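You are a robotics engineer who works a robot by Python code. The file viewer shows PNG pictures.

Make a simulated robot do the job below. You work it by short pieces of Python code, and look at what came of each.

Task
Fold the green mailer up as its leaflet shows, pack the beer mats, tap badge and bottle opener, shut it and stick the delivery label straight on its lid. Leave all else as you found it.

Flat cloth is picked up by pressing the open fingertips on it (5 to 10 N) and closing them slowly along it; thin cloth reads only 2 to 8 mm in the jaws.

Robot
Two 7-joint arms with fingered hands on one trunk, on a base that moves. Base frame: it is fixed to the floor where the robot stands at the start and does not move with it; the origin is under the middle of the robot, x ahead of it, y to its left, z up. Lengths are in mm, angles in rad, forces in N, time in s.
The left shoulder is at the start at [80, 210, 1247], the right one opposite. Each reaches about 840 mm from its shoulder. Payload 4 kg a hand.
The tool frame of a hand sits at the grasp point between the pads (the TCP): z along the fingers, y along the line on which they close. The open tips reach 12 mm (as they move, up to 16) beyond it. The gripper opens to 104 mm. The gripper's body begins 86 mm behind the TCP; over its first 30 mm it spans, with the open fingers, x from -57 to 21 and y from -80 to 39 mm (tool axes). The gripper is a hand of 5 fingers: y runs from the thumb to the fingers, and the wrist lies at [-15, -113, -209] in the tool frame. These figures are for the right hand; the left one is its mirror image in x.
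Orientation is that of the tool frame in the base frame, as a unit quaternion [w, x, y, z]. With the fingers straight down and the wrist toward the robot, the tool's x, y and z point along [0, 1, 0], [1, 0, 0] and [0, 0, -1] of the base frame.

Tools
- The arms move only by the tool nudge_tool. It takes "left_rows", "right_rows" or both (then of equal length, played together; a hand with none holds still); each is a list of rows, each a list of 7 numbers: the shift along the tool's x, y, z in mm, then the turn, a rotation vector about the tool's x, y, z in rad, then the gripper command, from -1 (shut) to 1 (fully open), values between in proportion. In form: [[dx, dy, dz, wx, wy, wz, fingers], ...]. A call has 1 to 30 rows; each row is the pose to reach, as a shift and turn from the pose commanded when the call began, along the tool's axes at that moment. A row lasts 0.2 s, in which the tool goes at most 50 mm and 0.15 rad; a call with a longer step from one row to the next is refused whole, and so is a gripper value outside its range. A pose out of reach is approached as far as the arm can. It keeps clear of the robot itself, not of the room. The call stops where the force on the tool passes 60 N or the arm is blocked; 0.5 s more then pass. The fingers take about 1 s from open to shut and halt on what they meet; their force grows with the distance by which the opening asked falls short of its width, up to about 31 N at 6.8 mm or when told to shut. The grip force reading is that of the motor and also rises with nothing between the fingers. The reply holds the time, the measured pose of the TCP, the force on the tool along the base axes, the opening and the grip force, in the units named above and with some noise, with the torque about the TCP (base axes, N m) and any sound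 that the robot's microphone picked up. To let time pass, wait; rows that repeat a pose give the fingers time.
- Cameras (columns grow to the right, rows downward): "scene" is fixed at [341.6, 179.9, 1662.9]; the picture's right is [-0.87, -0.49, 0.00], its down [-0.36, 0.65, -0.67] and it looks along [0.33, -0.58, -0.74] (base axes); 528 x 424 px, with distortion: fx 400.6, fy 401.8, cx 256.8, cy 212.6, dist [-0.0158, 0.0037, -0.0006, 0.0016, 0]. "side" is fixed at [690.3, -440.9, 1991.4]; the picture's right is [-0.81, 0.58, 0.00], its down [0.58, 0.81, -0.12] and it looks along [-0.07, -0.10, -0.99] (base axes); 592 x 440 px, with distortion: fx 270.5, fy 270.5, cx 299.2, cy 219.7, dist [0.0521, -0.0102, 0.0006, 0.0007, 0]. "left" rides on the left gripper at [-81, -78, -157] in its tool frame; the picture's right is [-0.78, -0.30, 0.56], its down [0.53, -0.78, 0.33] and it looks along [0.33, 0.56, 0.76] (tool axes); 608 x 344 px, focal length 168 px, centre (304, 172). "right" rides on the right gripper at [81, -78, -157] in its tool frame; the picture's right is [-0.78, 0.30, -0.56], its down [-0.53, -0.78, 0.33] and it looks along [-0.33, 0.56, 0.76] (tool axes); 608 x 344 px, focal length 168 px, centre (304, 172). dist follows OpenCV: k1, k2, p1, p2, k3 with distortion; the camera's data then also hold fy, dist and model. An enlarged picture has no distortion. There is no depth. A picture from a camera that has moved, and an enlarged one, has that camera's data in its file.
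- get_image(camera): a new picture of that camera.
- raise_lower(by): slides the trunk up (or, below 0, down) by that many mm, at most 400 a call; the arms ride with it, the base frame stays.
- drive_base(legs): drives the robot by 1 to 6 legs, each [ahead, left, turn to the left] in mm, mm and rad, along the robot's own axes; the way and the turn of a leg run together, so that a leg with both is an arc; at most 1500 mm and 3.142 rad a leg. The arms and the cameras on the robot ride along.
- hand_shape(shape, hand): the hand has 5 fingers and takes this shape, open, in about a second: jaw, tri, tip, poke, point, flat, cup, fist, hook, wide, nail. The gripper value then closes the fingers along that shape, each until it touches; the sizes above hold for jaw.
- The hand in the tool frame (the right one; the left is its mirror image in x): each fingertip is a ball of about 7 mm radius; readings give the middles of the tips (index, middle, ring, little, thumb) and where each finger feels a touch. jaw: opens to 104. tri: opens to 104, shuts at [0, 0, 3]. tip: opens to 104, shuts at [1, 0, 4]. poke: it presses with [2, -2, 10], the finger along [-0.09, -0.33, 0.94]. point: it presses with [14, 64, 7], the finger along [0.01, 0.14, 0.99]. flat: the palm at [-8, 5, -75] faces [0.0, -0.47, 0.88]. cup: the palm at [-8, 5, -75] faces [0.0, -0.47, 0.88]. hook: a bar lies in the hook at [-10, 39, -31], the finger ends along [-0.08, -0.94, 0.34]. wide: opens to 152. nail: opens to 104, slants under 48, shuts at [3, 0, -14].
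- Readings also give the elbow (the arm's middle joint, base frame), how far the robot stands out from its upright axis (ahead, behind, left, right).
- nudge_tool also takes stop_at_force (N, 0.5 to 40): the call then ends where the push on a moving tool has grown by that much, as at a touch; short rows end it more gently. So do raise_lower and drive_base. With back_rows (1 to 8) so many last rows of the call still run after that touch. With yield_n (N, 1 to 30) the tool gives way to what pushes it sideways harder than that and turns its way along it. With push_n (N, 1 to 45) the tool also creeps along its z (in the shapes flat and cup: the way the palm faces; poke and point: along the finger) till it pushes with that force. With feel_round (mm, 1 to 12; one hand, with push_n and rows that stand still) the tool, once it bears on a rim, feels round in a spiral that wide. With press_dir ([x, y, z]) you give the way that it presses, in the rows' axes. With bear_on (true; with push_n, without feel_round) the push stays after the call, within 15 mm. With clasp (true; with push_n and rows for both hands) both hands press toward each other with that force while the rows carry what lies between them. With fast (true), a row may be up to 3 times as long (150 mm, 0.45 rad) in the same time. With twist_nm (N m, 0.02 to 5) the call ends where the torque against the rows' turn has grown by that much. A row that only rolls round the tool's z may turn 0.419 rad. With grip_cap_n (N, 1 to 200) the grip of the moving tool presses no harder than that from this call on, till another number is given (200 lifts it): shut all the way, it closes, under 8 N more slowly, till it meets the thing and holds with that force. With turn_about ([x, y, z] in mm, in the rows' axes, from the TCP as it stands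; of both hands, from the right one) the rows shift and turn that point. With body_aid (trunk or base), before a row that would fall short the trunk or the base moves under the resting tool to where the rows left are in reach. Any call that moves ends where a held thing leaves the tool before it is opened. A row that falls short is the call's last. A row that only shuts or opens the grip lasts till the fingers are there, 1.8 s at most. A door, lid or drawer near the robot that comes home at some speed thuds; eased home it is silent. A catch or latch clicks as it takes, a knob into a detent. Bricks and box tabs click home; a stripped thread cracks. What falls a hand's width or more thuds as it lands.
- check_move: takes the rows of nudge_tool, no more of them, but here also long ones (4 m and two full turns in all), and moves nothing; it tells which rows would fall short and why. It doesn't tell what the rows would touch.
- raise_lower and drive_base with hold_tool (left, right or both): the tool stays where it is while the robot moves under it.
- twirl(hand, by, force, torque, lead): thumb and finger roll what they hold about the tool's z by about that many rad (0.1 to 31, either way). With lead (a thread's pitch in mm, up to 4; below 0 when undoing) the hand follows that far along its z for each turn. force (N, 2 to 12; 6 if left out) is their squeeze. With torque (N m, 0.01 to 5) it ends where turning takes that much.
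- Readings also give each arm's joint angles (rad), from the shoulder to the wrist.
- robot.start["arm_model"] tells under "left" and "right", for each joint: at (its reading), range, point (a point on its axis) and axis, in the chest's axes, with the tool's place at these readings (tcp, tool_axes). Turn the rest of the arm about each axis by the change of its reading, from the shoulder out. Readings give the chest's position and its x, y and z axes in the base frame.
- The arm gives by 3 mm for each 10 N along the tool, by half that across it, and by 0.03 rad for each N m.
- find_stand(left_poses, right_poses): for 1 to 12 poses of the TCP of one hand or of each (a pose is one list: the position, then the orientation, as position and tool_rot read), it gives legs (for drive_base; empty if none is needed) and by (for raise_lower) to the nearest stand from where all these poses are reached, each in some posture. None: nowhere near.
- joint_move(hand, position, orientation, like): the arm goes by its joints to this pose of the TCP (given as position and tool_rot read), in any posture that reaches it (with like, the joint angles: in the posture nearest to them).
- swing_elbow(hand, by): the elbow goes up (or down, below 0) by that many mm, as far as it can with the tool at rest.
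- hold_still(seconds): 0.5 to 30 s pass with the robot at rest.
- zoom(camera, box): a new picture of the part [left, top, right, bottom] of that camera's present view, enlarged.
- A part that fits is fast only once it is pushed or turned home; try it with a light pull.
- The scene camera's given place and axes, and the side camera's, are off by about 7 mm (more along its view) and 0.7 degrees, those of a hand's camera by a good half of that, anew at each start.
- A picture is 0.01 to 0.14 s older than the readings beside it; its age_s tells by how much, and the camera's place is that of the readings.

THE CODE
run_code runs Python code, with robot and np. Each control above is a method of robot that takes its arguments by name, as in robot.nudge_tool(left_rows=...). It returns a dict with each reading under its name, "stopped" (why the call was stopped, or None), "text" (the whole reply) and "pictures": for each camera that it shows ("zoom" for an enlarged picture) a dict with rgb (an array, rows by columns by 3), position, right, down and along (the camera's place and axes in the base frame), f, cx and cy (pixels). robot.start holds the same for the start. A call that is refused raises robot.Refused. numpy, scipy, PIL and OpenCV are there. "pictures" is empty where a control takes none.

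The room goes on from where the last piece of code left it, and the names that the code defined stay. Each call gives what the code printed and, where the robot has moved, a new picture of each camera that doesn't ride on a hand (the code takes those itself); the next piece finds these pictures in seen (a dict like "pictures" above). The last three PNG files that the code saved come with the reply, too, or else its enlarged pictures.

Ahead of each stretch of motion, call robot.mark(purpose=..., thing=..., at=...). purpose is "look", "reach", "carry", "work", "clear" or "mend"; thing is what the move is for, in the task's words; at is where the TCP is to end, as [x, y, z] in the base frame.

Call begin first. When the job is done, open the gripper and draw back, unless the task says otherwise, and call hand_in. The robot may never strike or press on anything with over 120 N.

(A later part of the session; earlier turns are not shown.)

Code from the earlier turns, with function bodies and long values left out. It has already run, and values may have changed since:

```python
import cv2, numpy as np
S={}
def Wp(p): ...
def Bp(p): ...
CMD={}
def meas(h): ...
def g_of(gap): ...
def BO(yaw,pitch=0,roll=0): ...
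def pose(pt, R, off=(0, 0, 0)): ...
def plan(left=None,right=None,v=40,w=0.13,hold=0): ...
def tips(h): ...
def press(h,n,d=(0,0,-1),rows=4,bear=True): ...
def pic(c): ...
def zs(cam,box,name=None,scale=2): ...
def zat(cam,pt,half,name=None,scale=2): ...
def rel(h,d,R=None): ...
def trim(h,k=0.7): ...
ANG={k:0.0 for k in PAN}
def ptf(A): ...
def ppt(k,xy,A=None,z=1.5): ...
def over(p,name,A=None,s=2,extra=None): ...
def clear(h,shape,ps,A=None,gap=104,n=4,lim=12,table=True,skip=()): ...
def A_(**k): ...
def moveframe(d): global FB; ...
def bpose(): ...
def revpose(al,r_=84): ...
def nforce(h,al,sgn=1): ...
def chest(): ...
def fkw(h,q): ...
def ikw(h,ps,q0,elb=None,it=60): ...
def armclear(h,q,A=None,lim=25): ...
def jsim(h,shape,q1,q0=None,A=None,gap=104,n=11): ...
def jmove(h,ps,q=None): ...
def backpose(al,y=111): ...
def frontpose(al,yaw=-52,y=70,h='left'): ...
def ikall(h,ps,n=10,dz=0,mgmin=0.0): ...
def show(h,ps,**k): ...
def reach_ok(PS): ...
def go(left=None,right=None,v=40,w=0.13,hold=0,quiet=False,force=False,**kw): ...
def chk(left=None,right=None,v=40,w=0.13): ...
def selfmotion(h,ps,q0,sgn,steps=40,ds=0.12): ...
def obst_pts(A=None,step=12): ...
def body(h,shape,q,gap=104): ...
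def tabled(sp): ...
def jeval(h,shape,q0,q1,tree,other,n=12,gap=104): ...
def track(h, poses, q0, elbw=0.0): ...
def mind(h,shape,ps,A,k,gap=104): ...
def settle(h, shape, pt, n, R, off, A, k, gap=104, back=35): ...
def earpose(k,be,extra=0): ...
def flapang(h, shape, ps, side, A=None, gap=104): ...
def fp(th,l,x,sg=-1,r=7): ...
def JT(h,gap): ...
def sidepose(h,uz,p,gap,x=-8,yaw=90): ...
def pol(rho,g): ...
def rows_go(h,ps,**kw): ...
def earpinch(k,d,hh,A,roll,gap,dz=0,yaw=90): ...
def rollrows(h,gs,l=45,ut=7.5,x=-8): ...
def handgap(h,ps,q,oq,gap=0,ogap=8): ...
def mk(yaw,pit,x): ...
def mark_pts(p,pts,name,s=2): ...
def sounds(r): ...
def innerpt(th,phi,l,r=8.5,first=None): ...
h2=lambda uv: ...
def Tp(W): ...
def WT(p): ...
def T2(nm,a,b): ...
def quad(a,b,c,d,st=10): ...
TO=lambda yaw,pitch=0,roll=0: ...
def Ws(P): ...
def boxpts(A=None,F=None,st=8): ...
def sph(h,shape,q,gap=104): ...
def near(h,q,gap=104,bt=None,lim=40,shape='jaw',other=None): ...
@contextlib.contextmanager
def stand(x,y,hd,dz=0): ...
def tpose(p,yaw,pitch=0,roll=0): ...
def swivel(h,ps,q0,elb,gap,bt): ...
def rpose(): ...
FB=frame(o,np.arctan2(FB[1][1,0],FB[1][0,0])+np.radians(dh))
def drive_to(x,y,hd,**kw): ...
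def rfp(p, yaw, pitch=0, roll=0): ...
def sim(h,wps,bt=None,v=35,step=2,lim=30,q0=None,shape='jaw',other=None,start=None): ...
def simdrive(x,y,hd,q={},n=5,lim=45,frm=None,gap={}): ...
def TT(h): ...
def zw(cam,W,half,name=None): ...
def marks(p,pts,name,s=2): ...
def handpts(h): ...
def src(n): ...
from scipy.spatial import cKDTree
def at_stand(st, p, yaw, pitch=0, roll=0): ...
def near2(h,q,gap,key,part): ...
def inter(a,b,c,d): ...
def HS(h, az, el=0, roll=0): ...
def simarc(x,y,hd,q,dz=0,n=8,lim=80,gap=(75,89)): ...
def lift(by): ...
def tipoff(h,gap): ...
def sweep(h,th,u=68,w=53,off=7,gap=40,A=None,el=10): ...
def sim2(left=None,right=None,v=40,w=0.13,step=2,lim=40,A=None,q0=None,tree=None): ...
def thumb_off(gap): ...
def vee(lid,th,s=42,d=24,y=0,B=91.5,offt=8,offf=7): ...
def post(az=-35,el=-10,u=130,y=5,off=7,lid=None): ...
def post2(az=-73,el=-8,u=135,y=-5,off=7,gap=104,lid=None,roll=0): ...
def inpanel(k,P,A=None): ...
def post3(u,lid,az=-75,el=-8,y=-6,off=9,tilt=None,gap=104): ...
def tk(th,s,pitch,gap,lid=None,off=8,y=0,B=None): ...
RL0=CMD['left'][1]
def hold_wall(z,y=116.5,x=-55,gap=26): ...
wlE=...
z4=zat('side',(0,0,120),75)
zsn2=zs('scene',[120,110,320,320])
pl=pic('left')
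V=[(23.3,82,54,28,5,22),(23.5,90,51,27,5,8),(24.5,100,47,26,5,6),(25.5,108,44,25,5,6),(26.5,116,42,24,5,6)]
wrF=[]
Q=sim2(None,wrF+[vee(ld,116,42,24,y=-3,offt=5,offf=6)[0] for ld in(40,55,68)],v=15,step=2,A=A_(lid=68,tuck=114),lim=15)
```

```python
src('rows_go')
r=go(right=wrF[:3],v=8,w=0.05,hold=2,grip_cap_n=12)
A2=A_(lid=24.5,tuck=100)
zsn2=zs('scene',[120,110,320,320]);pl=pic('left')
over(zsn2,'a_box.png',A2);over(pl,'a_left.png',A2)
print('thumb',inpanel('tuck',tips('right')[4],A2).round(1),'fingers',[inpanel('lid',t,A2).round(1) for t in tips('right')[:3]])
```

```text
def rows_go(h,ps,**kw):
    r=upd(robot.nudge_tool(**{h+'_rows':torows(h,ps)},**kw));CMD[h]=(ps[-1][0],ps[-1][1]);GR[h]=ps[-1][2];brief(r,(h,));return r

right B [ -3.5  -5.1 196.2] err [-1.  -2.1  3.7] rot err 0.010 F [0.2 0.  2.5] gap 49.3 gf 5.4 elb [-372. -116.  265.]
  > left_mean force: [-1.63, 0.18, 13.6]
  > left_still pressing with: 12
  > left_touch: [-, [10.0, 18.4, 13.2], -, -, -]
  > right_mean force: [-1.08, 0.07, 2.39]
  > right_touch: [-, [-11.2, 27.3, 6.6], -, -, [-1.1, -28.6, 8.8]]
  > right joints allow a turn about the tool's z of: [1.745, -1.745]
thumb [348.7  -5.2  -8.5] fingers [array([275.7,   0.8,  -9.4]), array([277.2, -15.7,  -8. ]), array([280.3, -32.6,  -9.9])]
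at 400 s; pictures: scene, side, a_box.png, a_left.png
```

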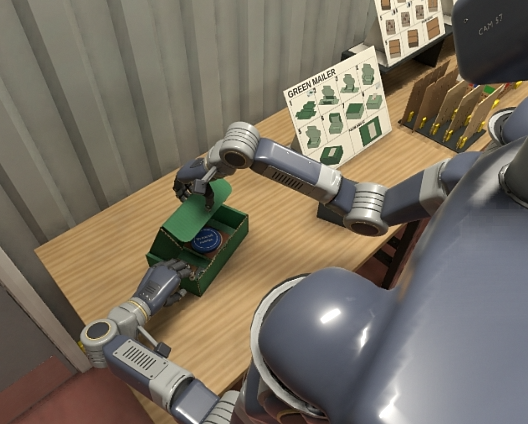

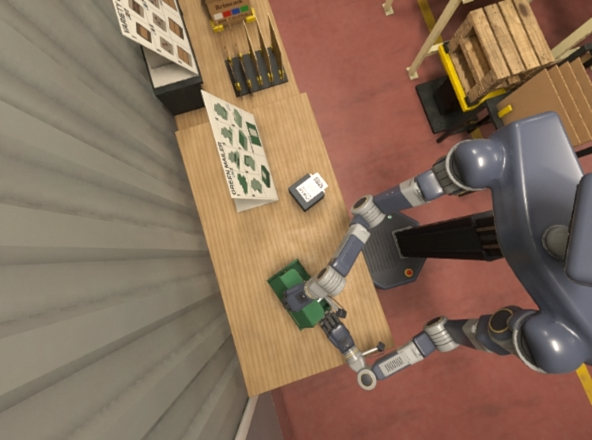

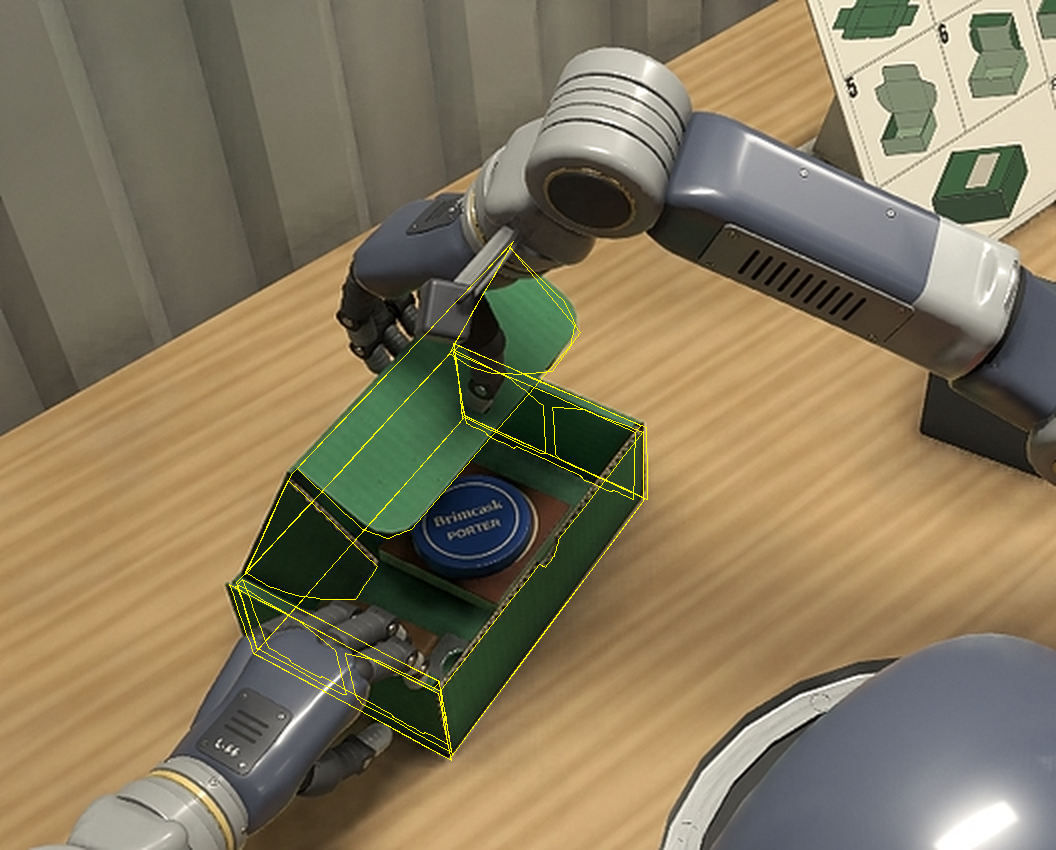

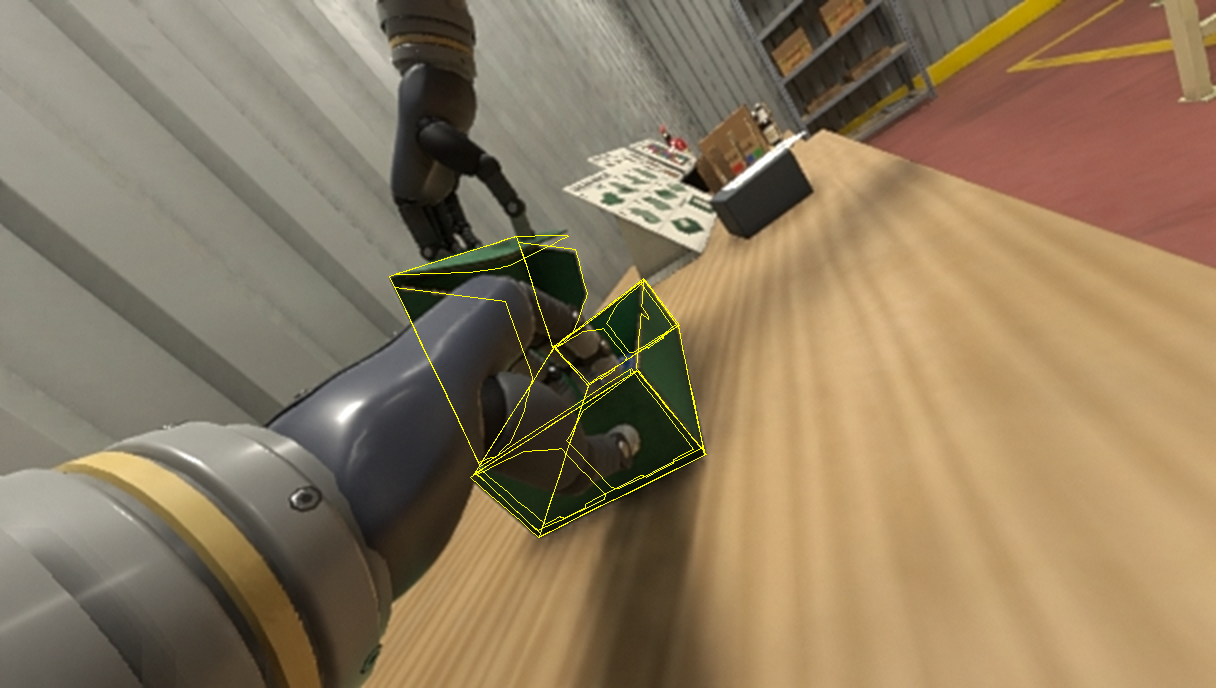

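```python
wrG=[vee(25.5,110,44,25,y=-3,offt=5,offf=6)[0],vee(27,120,42,24,y=-3,offt=5,offf=6)[0]]
r=go(right=wrG,v=5,w=0.07,hold=2,grip_cap_n=14)
A2=A_(lid=27,tuck=115)
zsn2=zs('scene',[120,150,280,320]);pl=zs('left',[170,90,370,220])
over(zsn2,'a_box.png',A2);over(pl,'a_left.png',A2)
print('thumb',inpanel('tuck',tips('right')[4],A2).round(1),'fingers',[inpanel('lid',t,A2).round(1) for t in tips('right')[:3]])
```

```text
right B [ -3.9  -3.  188. ] err [-1.9  0.   2.2] rot err 0.008 F [-1.5  0.2  2.4] gap 42.7 gf 5.4 elb [-432. -115.  227.]
  > left_mean force: [-1.13, -0.53, 10.8]
  > left_still pressing with: 12
  > left_touch: [-, [10.0, 17.4, 11.8], -, -, -]
  > right_mean force: [-1.35, 0.07, 2.53]
  > right_touch: [-, [-10.9, 23.9, 5.1], [-26.5, 22.6, 2.0], -, [-1.3, -24.7, 9.4]]
  > right joints allow a turn about the tool's z of: [2.443, -2.618]
thumb [346.   -3.   -5.1] fingers [array([277.8,   2.7, -12.3]), array([277.5, -13.7,  -9.9]), array([280.8, -29.6, -10.4])]
at 402 s; pictures: scene, side, a_box.png, a_left.png
```

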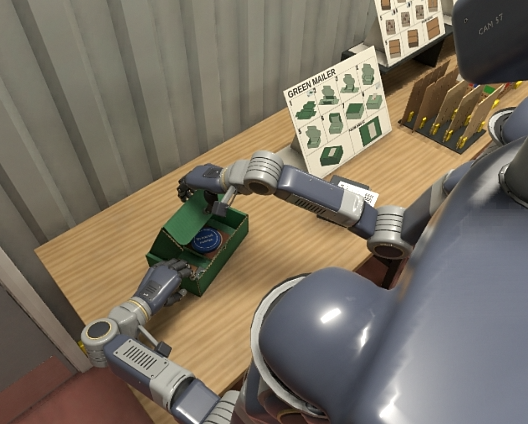

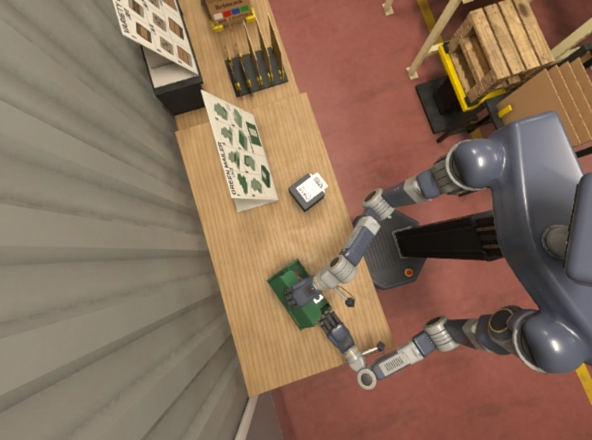

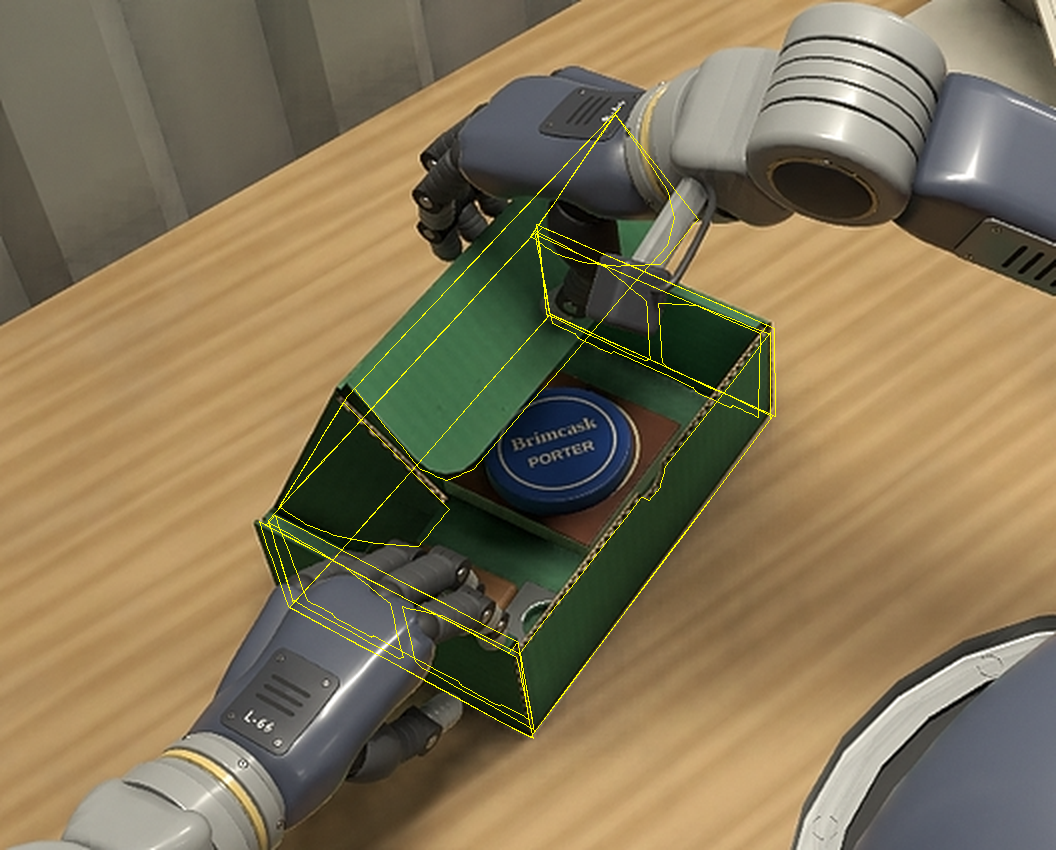

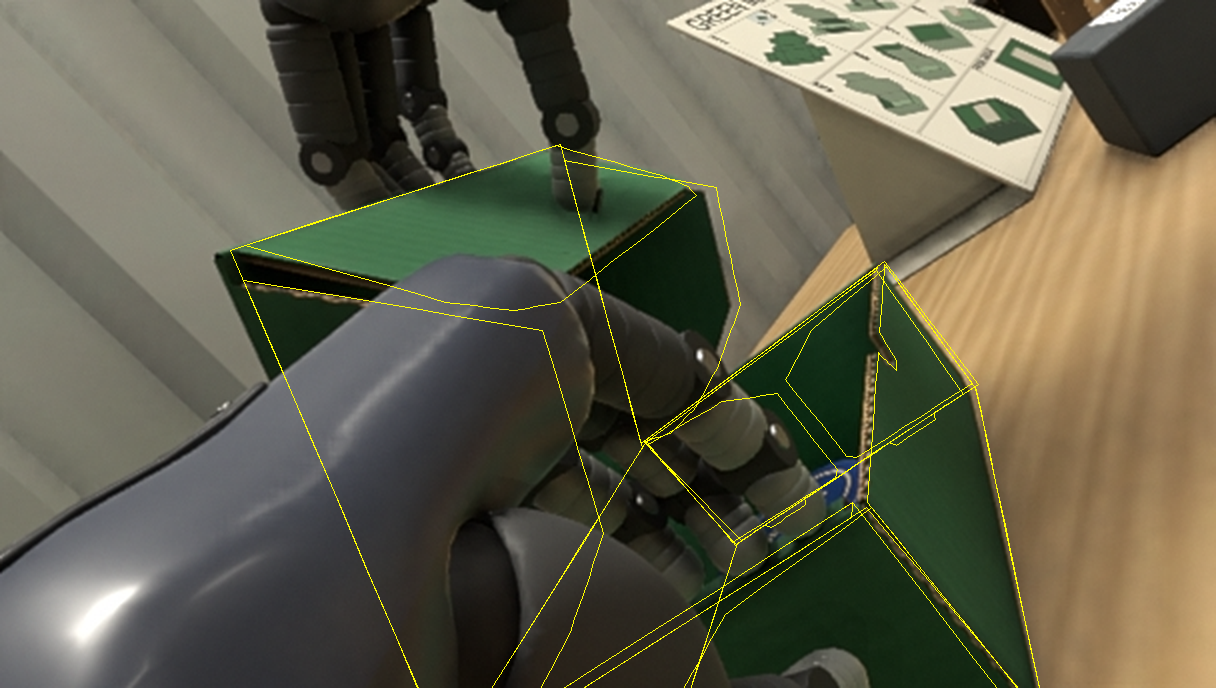

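```python
ANG.update(lid=26,tuck=112)
def about_hinge(ps,l0,l1):
    R0,t0_=ptf(A_(lid=l0))['lid'];R1,t1=ptf(A_(lid=l1))['lid'];D=R1@R0.T
    return (Wp(D@(Bp(ps[0])-t0_)+t1),FB[1]@D@FB[1].T@ps[1])
base=CMD['right']
r=go(right=[about_hinge(base,26,l) for l in(33,40,47,55)],v=12,w=0.08,stop_at_force=8)
A2=A_(lid=55,tuck=112)
zsn2=zs('scene',[120,170,280,330]);pl=zs('left',[220,110,380,230]);pr=pic('right')
over(zsn2,'a_box.png',A2);over(pl,'a_left.png',A2);over(pr,'a_right.png',A2)
print('thumb',inpanel('tuck',tips('right')[4],A2).round(1),'fingers',[inpanel('lid',t,A2).round(1) for t in tips('right')[:3]],ppt('tuck',(371,0),A2,z=0).round(1))
```

```text
right B [-47.1  -4.1 137. ] err [-1.9 -1.1  2.1] rot err 0.008 F [-0.7 -1.6  1.3] gap 38.4 gf 4.6 elb [-572.  -78.  197.]
  > left_still pressing with: 12
  > left_touch: [-, [11.4, 18.2, 10.8], -, -, -]
  > right_touch: [-, [-10.2, 21.7, 4.8], -, -, [-1.8, -21.2, 9.0]]
  > right joints allow a turn about the tool's z of: [5.236, 0.0]
thumb [344.5  -4.6  -2.2] fingers [array([277.9,   1.4,  -9.2]), array([278. , -13.5,  -7.4]), array([281.4, -30.4,  -8.9])] [-65.5   0.   92.1]
at 405 s; pictures: scene, side, a_box.png, a_left.png, a_right.png
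```

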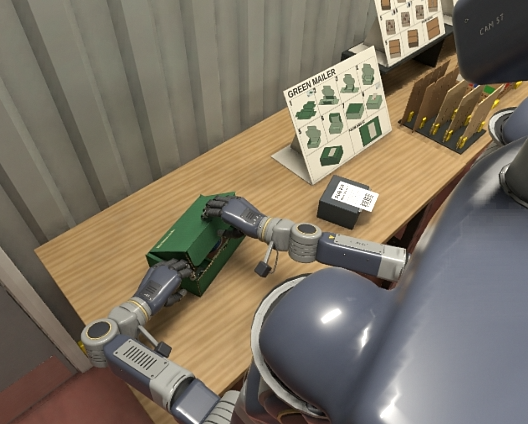

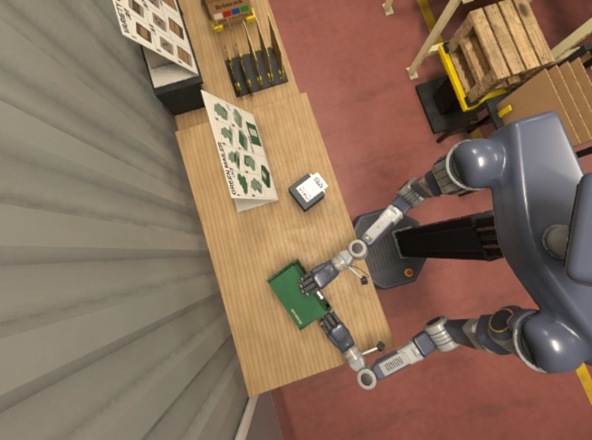

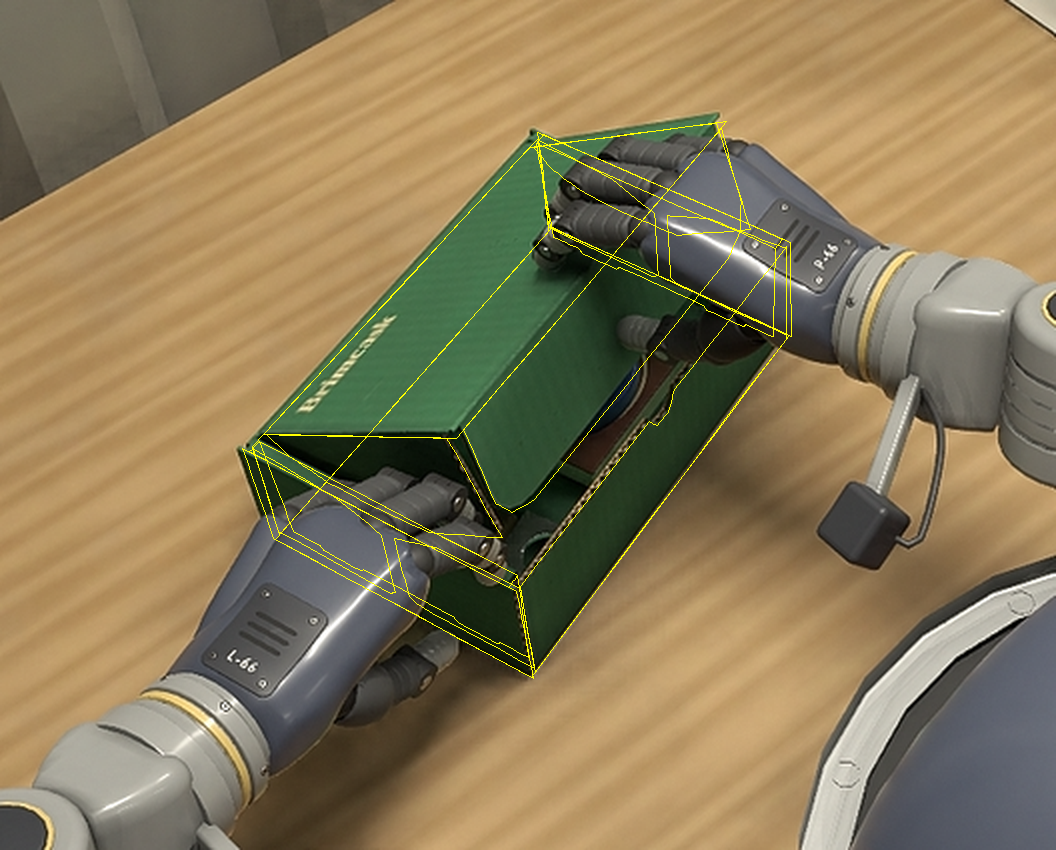

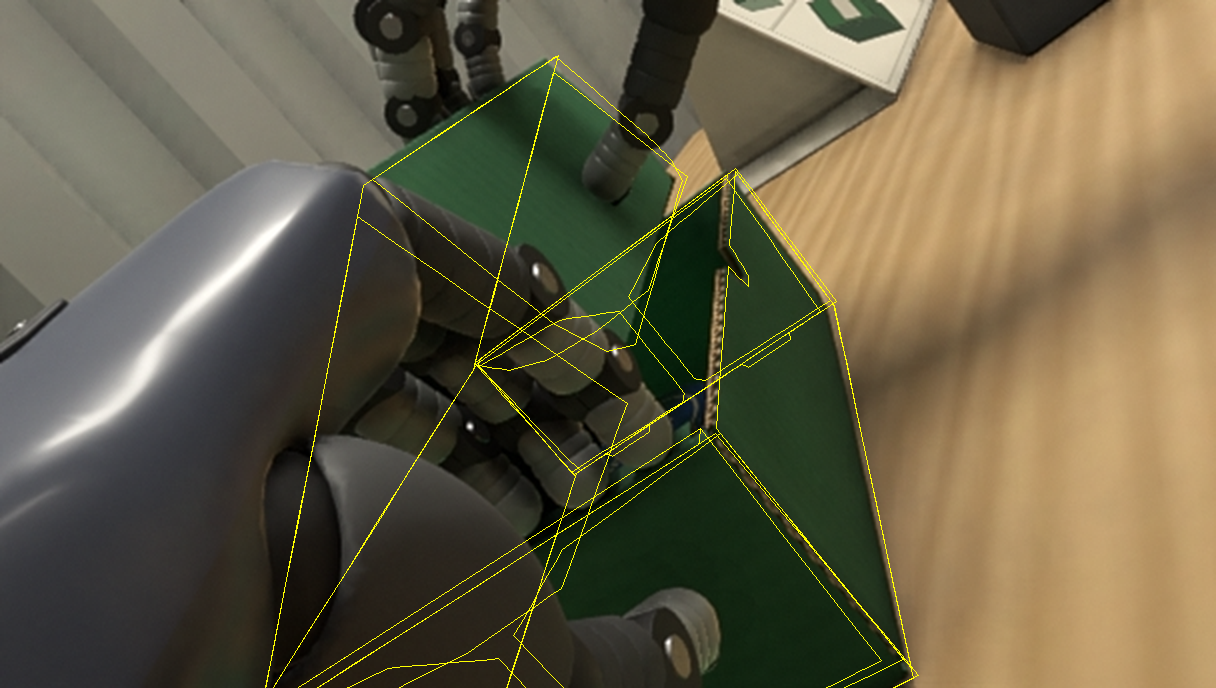

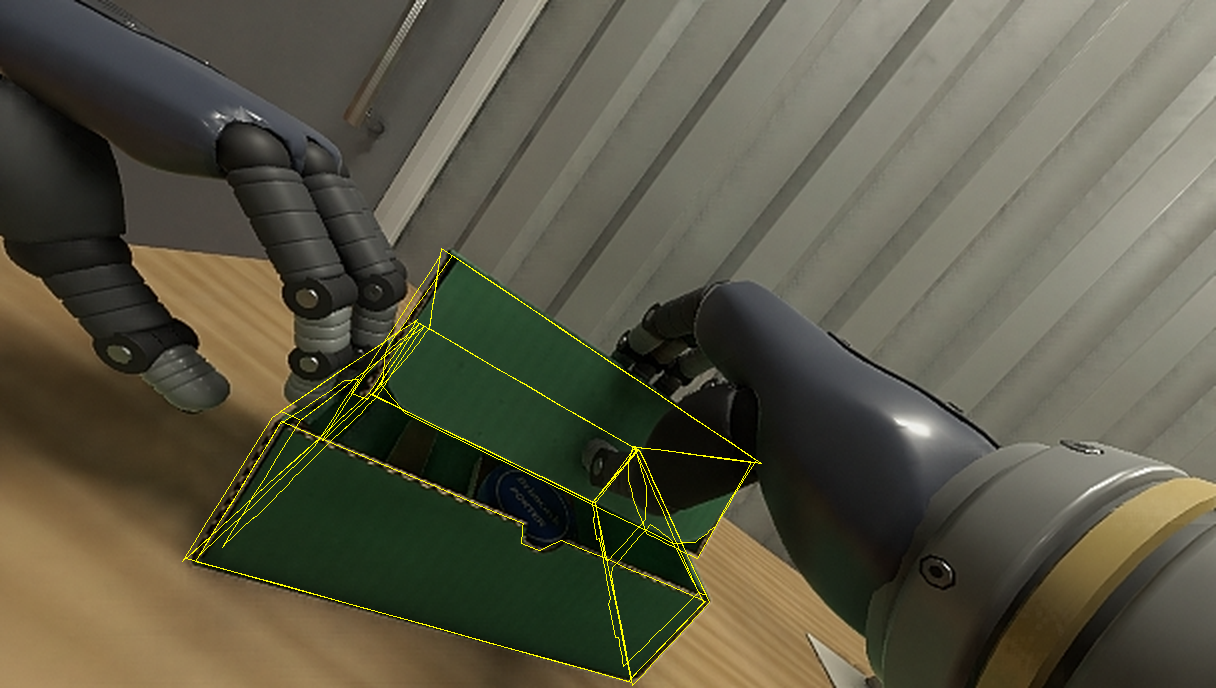

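```python
print(np.round(S['right_joint angles'],2),tips('right').round(0))
base=CMD['right'];ANG.update(lid=55,tuck=116)
p1=about_hinge(base,55,61);p2=about_hinge(base,55,66.5)
r=go(right=[(p1[0],base[1]),(p2[0],base[1])],v=10,stop_at_force=6)
A2=A_(lid=66.5,tuck=114)
zsn2=zs('scene',[120,170,280,330]);pl=zs('left',[220,110,380,230]);pr=pic('right')
over(zsn2,'a_box.png',A2);over(pl,'a_left.png',A2);over(pr,'a_right.png',A2)
print(tips('right').round(0),'thumb',inpanel('tuck',tips('right')[4],A2).round(1),'fingers',[inpanel('lid',t,A2).round(1) for t in tips('right')[:3]],ppt('tuck',(371,0),A2,z=0).round(1))
```

```text
[-0.09  0.03 -0.42  1.5  -1.2  -0.19  1.23] [[-24.   1. 155.]
 [-25. -13. 154.]
 [-27. -30. 157.]
 [-39. -46. 163.]
 [-62.  -5. 119.]]
right B [-57.8  -4.5 112.3] err [-3.4 -1.5  2.5] rot err 0.008 F [-2.4  1.2  2.7] gap 38.0 gf 5.2 elb [-585.  -75.  199.]
  > left_still pressing with: 12
  > left_touch: [-, [8.7, 19.2, 12.3], -, -, -]
  > right_touch: [-, [-12.2, 20.2, 5.8], -, -, [0.9, -18.8, 6.1]]
  > right joints allow a turn about the tool's z of: [5.236, -5.411]
[[-36.   1. 130.]
 [-38. -16. 127.]
 [-38. -31. 132.]
 [-50. -46. 138.]
 [-72.  -5.  95.]] thumb [339.4  -4.6  -7.8] fingers [array([274.6,   1.2,  -6.4]), array([275.9, -16. ,  -2.8]), array([277.4, -30.7,  -7.7])] [-63.3   0.   63.9]
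at 407 s; pictures: scene, side, a_box.png, a_left.png, a_right.png
```

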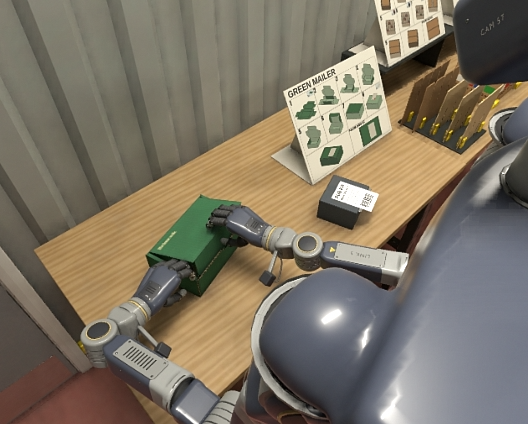

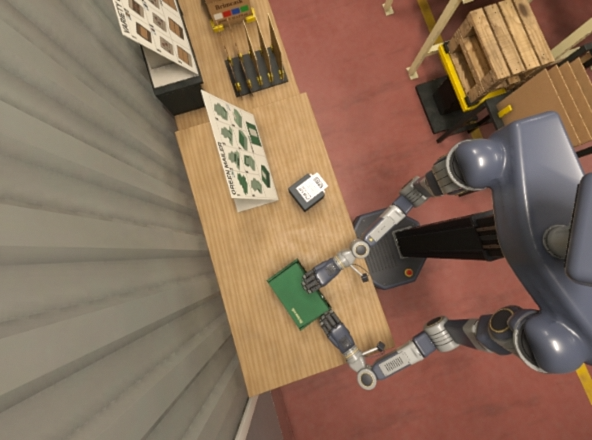

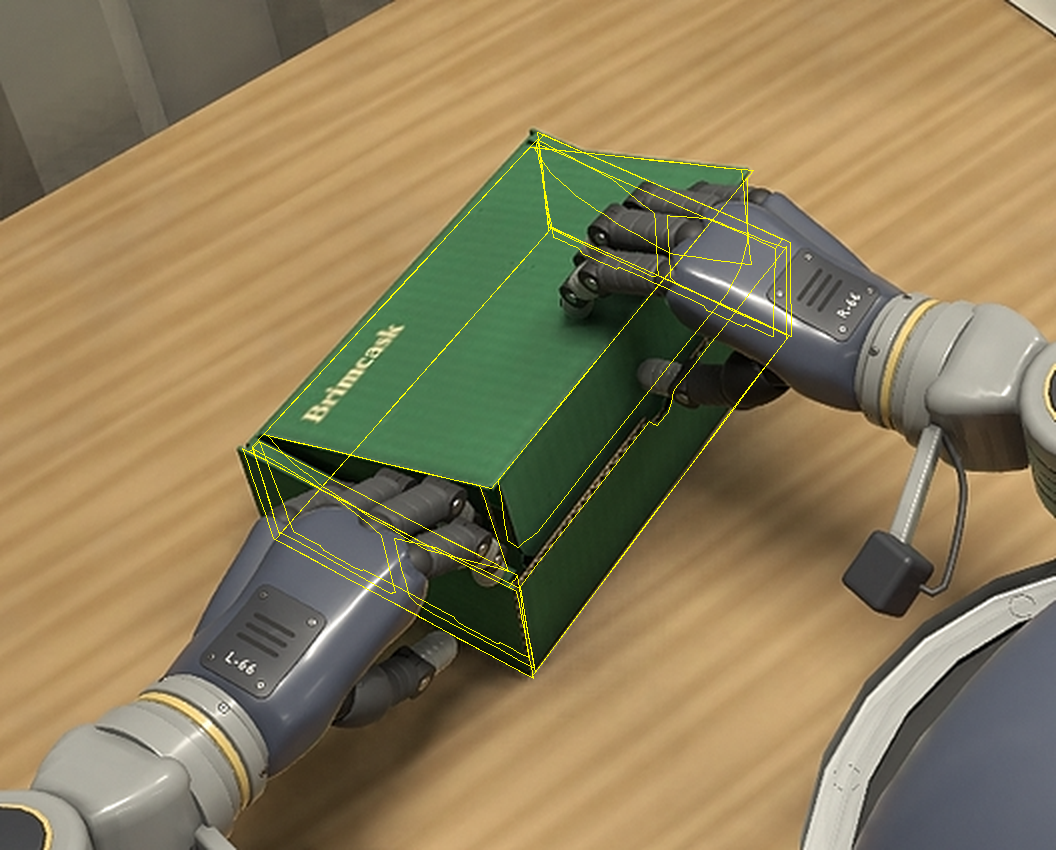

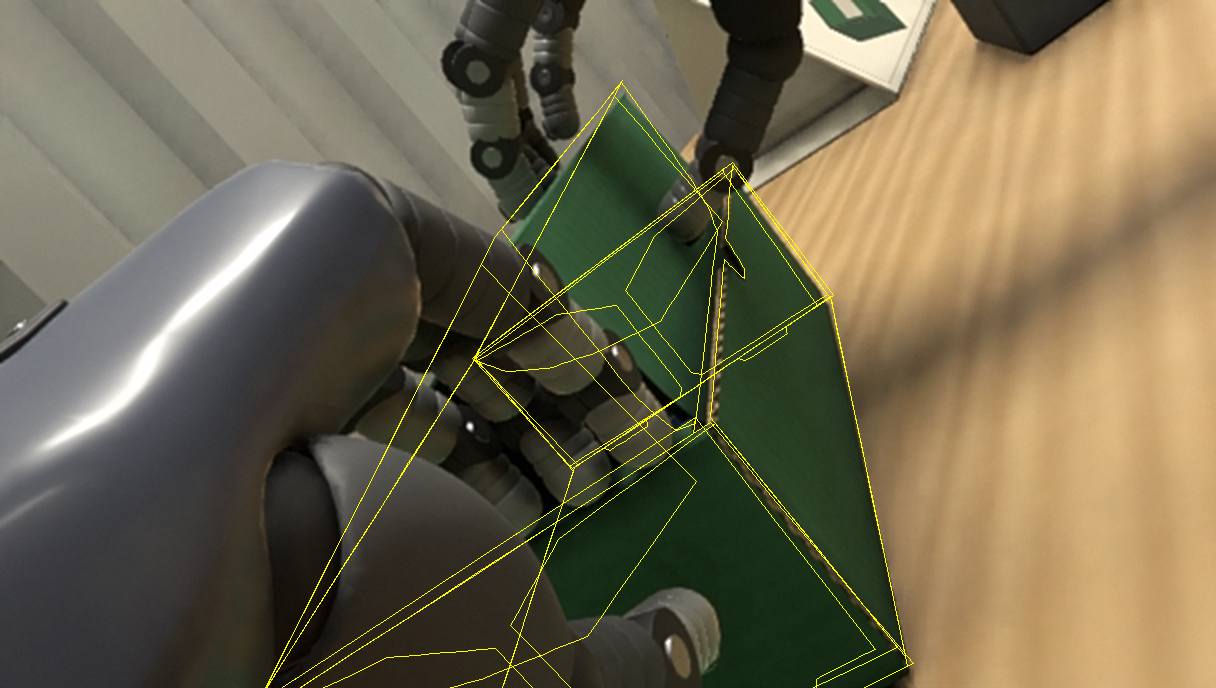

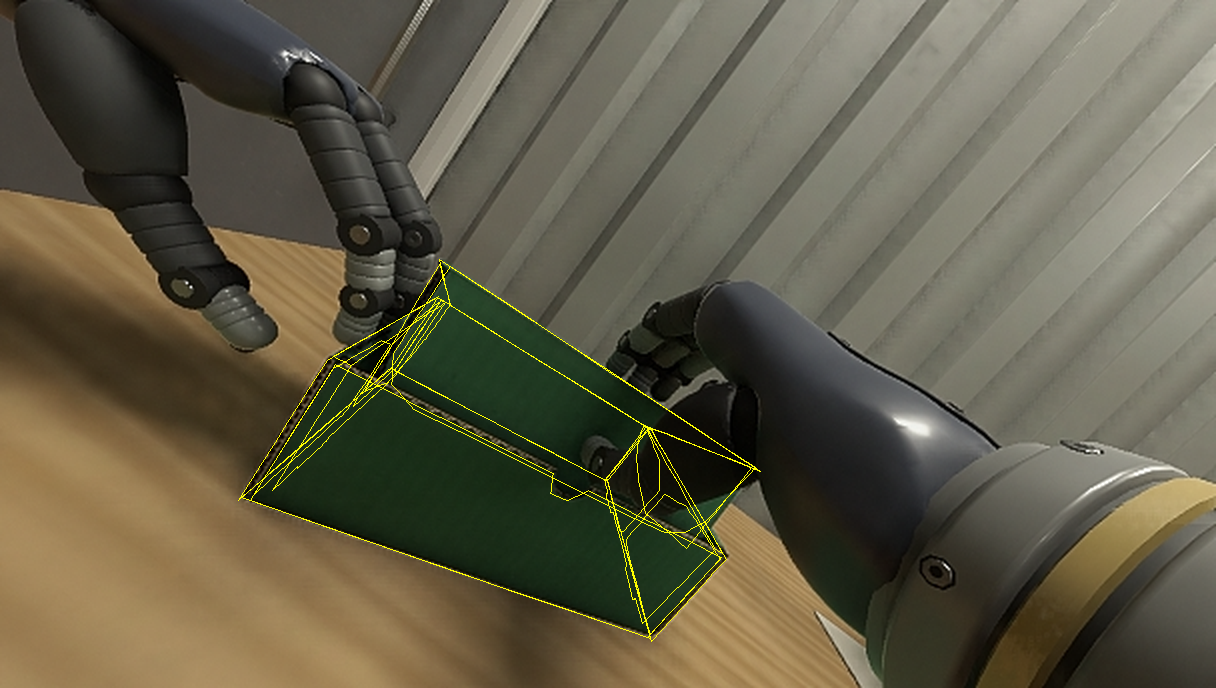

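```python
def fing(x,z,pitch,gap,y=-16): return pose((x,y,z),BO(0,pitch),(-11,gap/2+7,4))+(g_of(gap),)
trim('right',0.9) if np.linalg.norm(S['right_force'])<1.8 else None
p,R=meas('right');CMD['right']=(p+[0,0,-1],CMD['right'][1])
robot.mark(purpose='work',thing='lid',at=[float(x) for x in fing(-48,86,32,66)[0]])
r=go(left=[rel('left',(0,4,16)),rel('left',(0,25,35))],right=[fing(-39,124,37,64)],v=14,w=0.06,grip_cap_n=200,hold=1)
print(tips('right').round(0))
r=go(right=[fing(-44,108,34,64),fing(-47,92,32,64)],v=12,stop_at_force=9)
A2=A_(lid=86,tuck=92)
zsn2=zs('scene',[120,170,280,330]);pl=zs('left',[220,110,380,230]);pr=pic('right')
over(zsn2,'a_box.png',A2);over(pl,'a_left.png',A2);over(pr,'a_right.png',A2)
print(tips('right').round(0))
```

```text
left B [-57.6 160.3 103.5] err [ 1.2  0.1 -3.5] rot err 0.002 F [-0.6 -0.   1.1] gap 26.9 gf 0.0 elb [-348.  375.  212.]
right B [-70.   -5.5 104.7] err [ 2.5 -0.5  1. ] rot err 0.006 F [ 1.3 -0.3  1.6] gap 64.4 gf 0.0 elb [-585.  -75.  199.]
  > right_touch: [[6.1, 36.0, 7.4], [-11.7, 35.0, 6.9], -, -, -]
  > left joints allow a turn about the tool's z of: [1.745, -4.189]
  > right joints allow a turn about the tool's z of: [0.0, 0.0]
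[[ -34.    1.  126.]
 [ -35.  -16.  126.]
 [ -38.  -33.  129.]
 [ -44.  -48.  138.]
 [-101.   -6.   79.]]
right B [-79.2  -4.7  75.8] err [2.9 0.3 1.1] rot err 0.005 F [-0.9  0.4  1.9] gap 62.0 gf 0.2 elb [-585.  -75.  199.]
  > right_touch: [[6.0, 34.1, 9.8], [-10.7, 37.9, 11.9], -, -, -]
  > right joints allow a turn about the tool's z of: [0.0, 0.0]
[[ -46.    2.   92.]
 [ -44.  -15.   94.]
 [ -46.  -32.   97.]
 [ -51.  -47.  107.]
 [-112.   -5.   52.]]
at 410 s; pictures: scene, side, a_box.png, a_left.png, a_right.png
```

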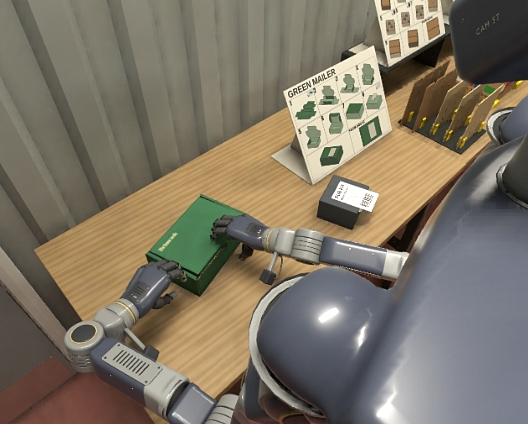

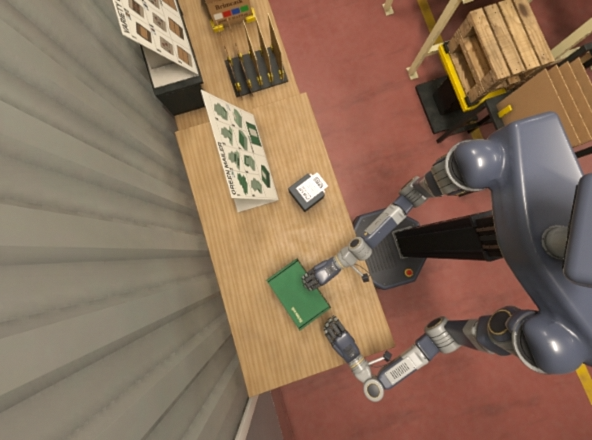

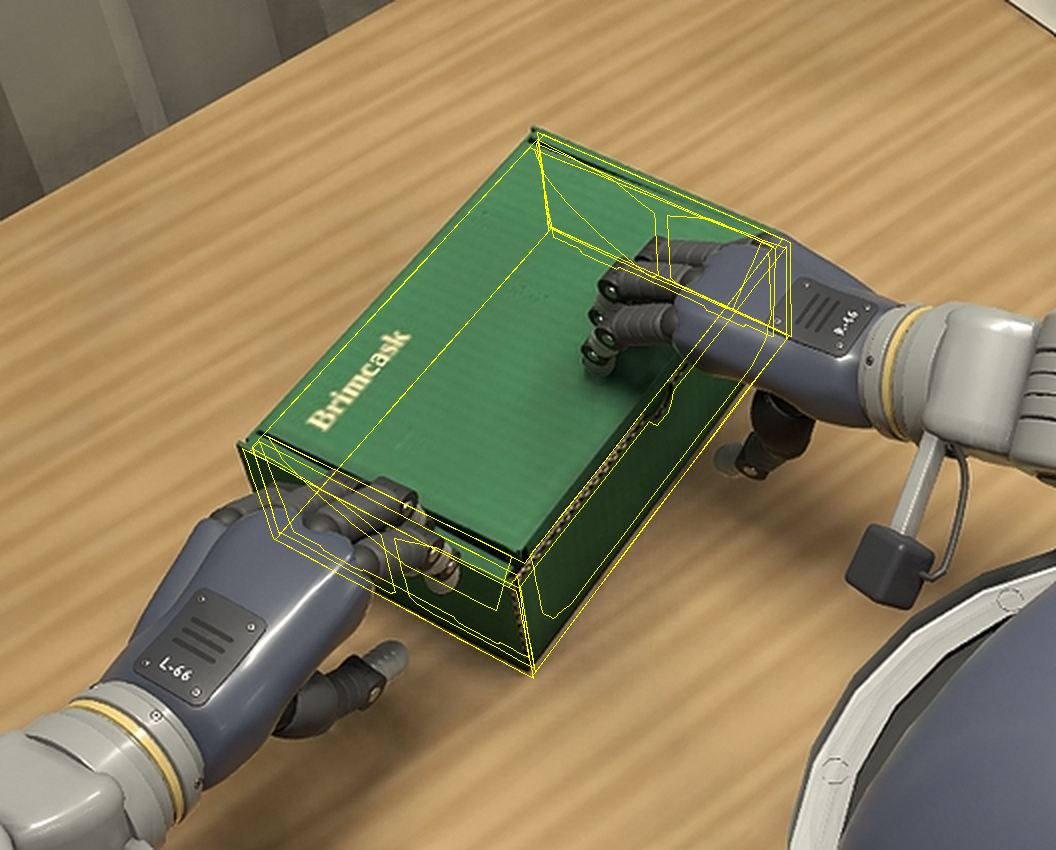

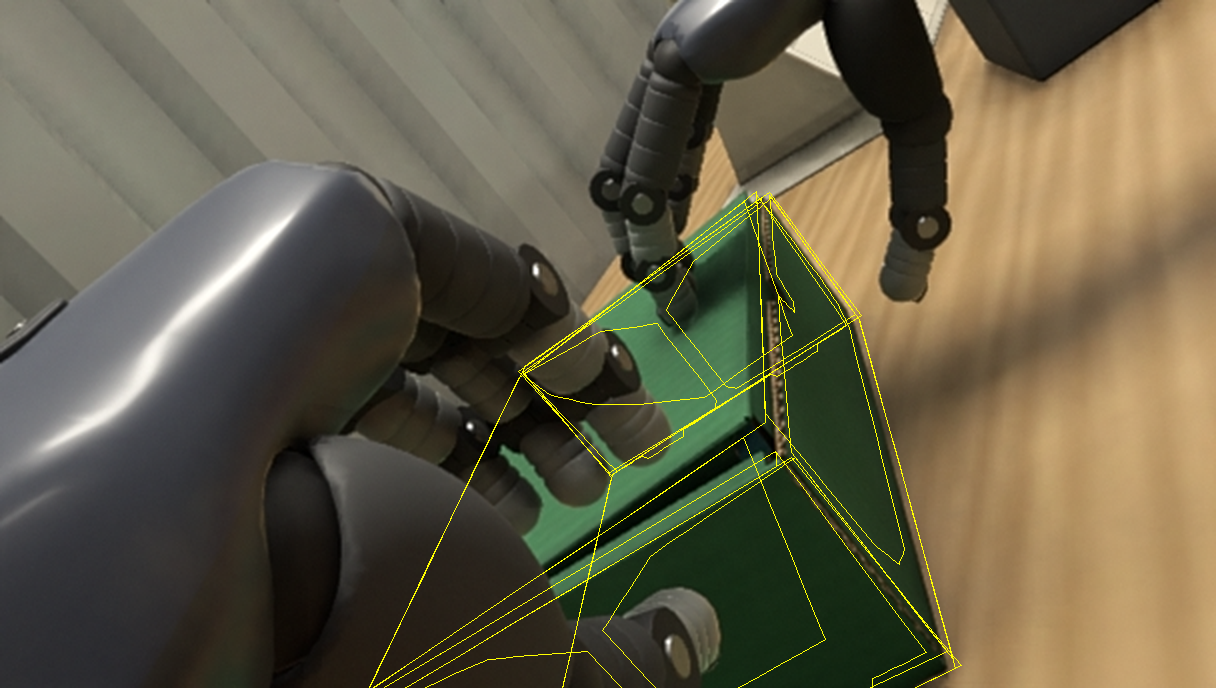

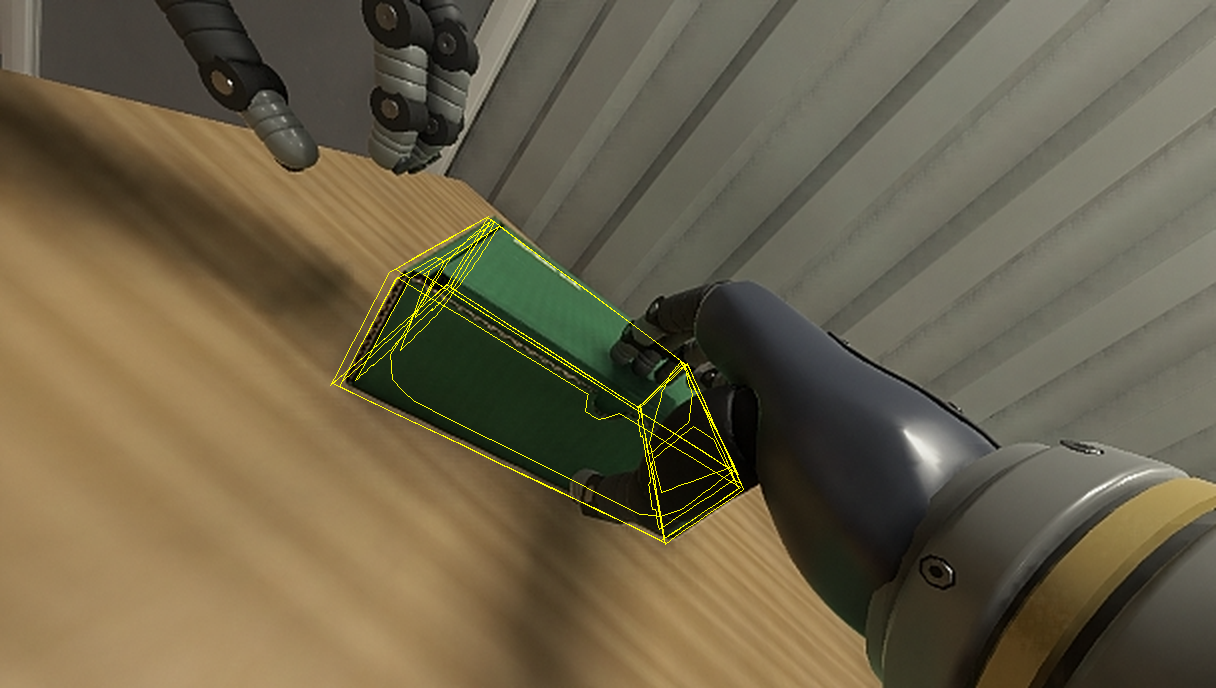

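```python
print(ppt('lid',(276,0),A_(lid=88.5),z=0))
r=go(right=[rel('right',(0,0,-13))],v=6,stop_at_force=7)
print(tips('right').round(1))
zsn2=zs('scene',[120,170,280,330],'a_box.png');pl=zs('left',[220,110,380,230],'a_left.png');pr=zs('right',[150,90,390,280],'a_right.png')
```

```text
[-49.17   0.    78.17]
right B [-78.7  -5.3  62.8] err [ 3.4 -0.3  1.1] rot err 0.009 F [-2.3  0.1  4.3] gap 63.1 gf 0.1 elb [-583.  -71.  196.]
  > right_touch: [-, [-9.6, 38.7, 11.8], -, -, -]
  > right joints allow a turn about the tool's z of: [0.0, 0.0]
[[ -43.5    0.8   80. ]
 [ -43.2  -16.    80.9]
 [ -45.2  -32.2   84.2]
 [ -50.5  -47.7   94.5]
 [-111.4   -5.7   39.2]]
at 411 s; pictures: scene, side, a_box.png, a_left.png, a_right.png
```

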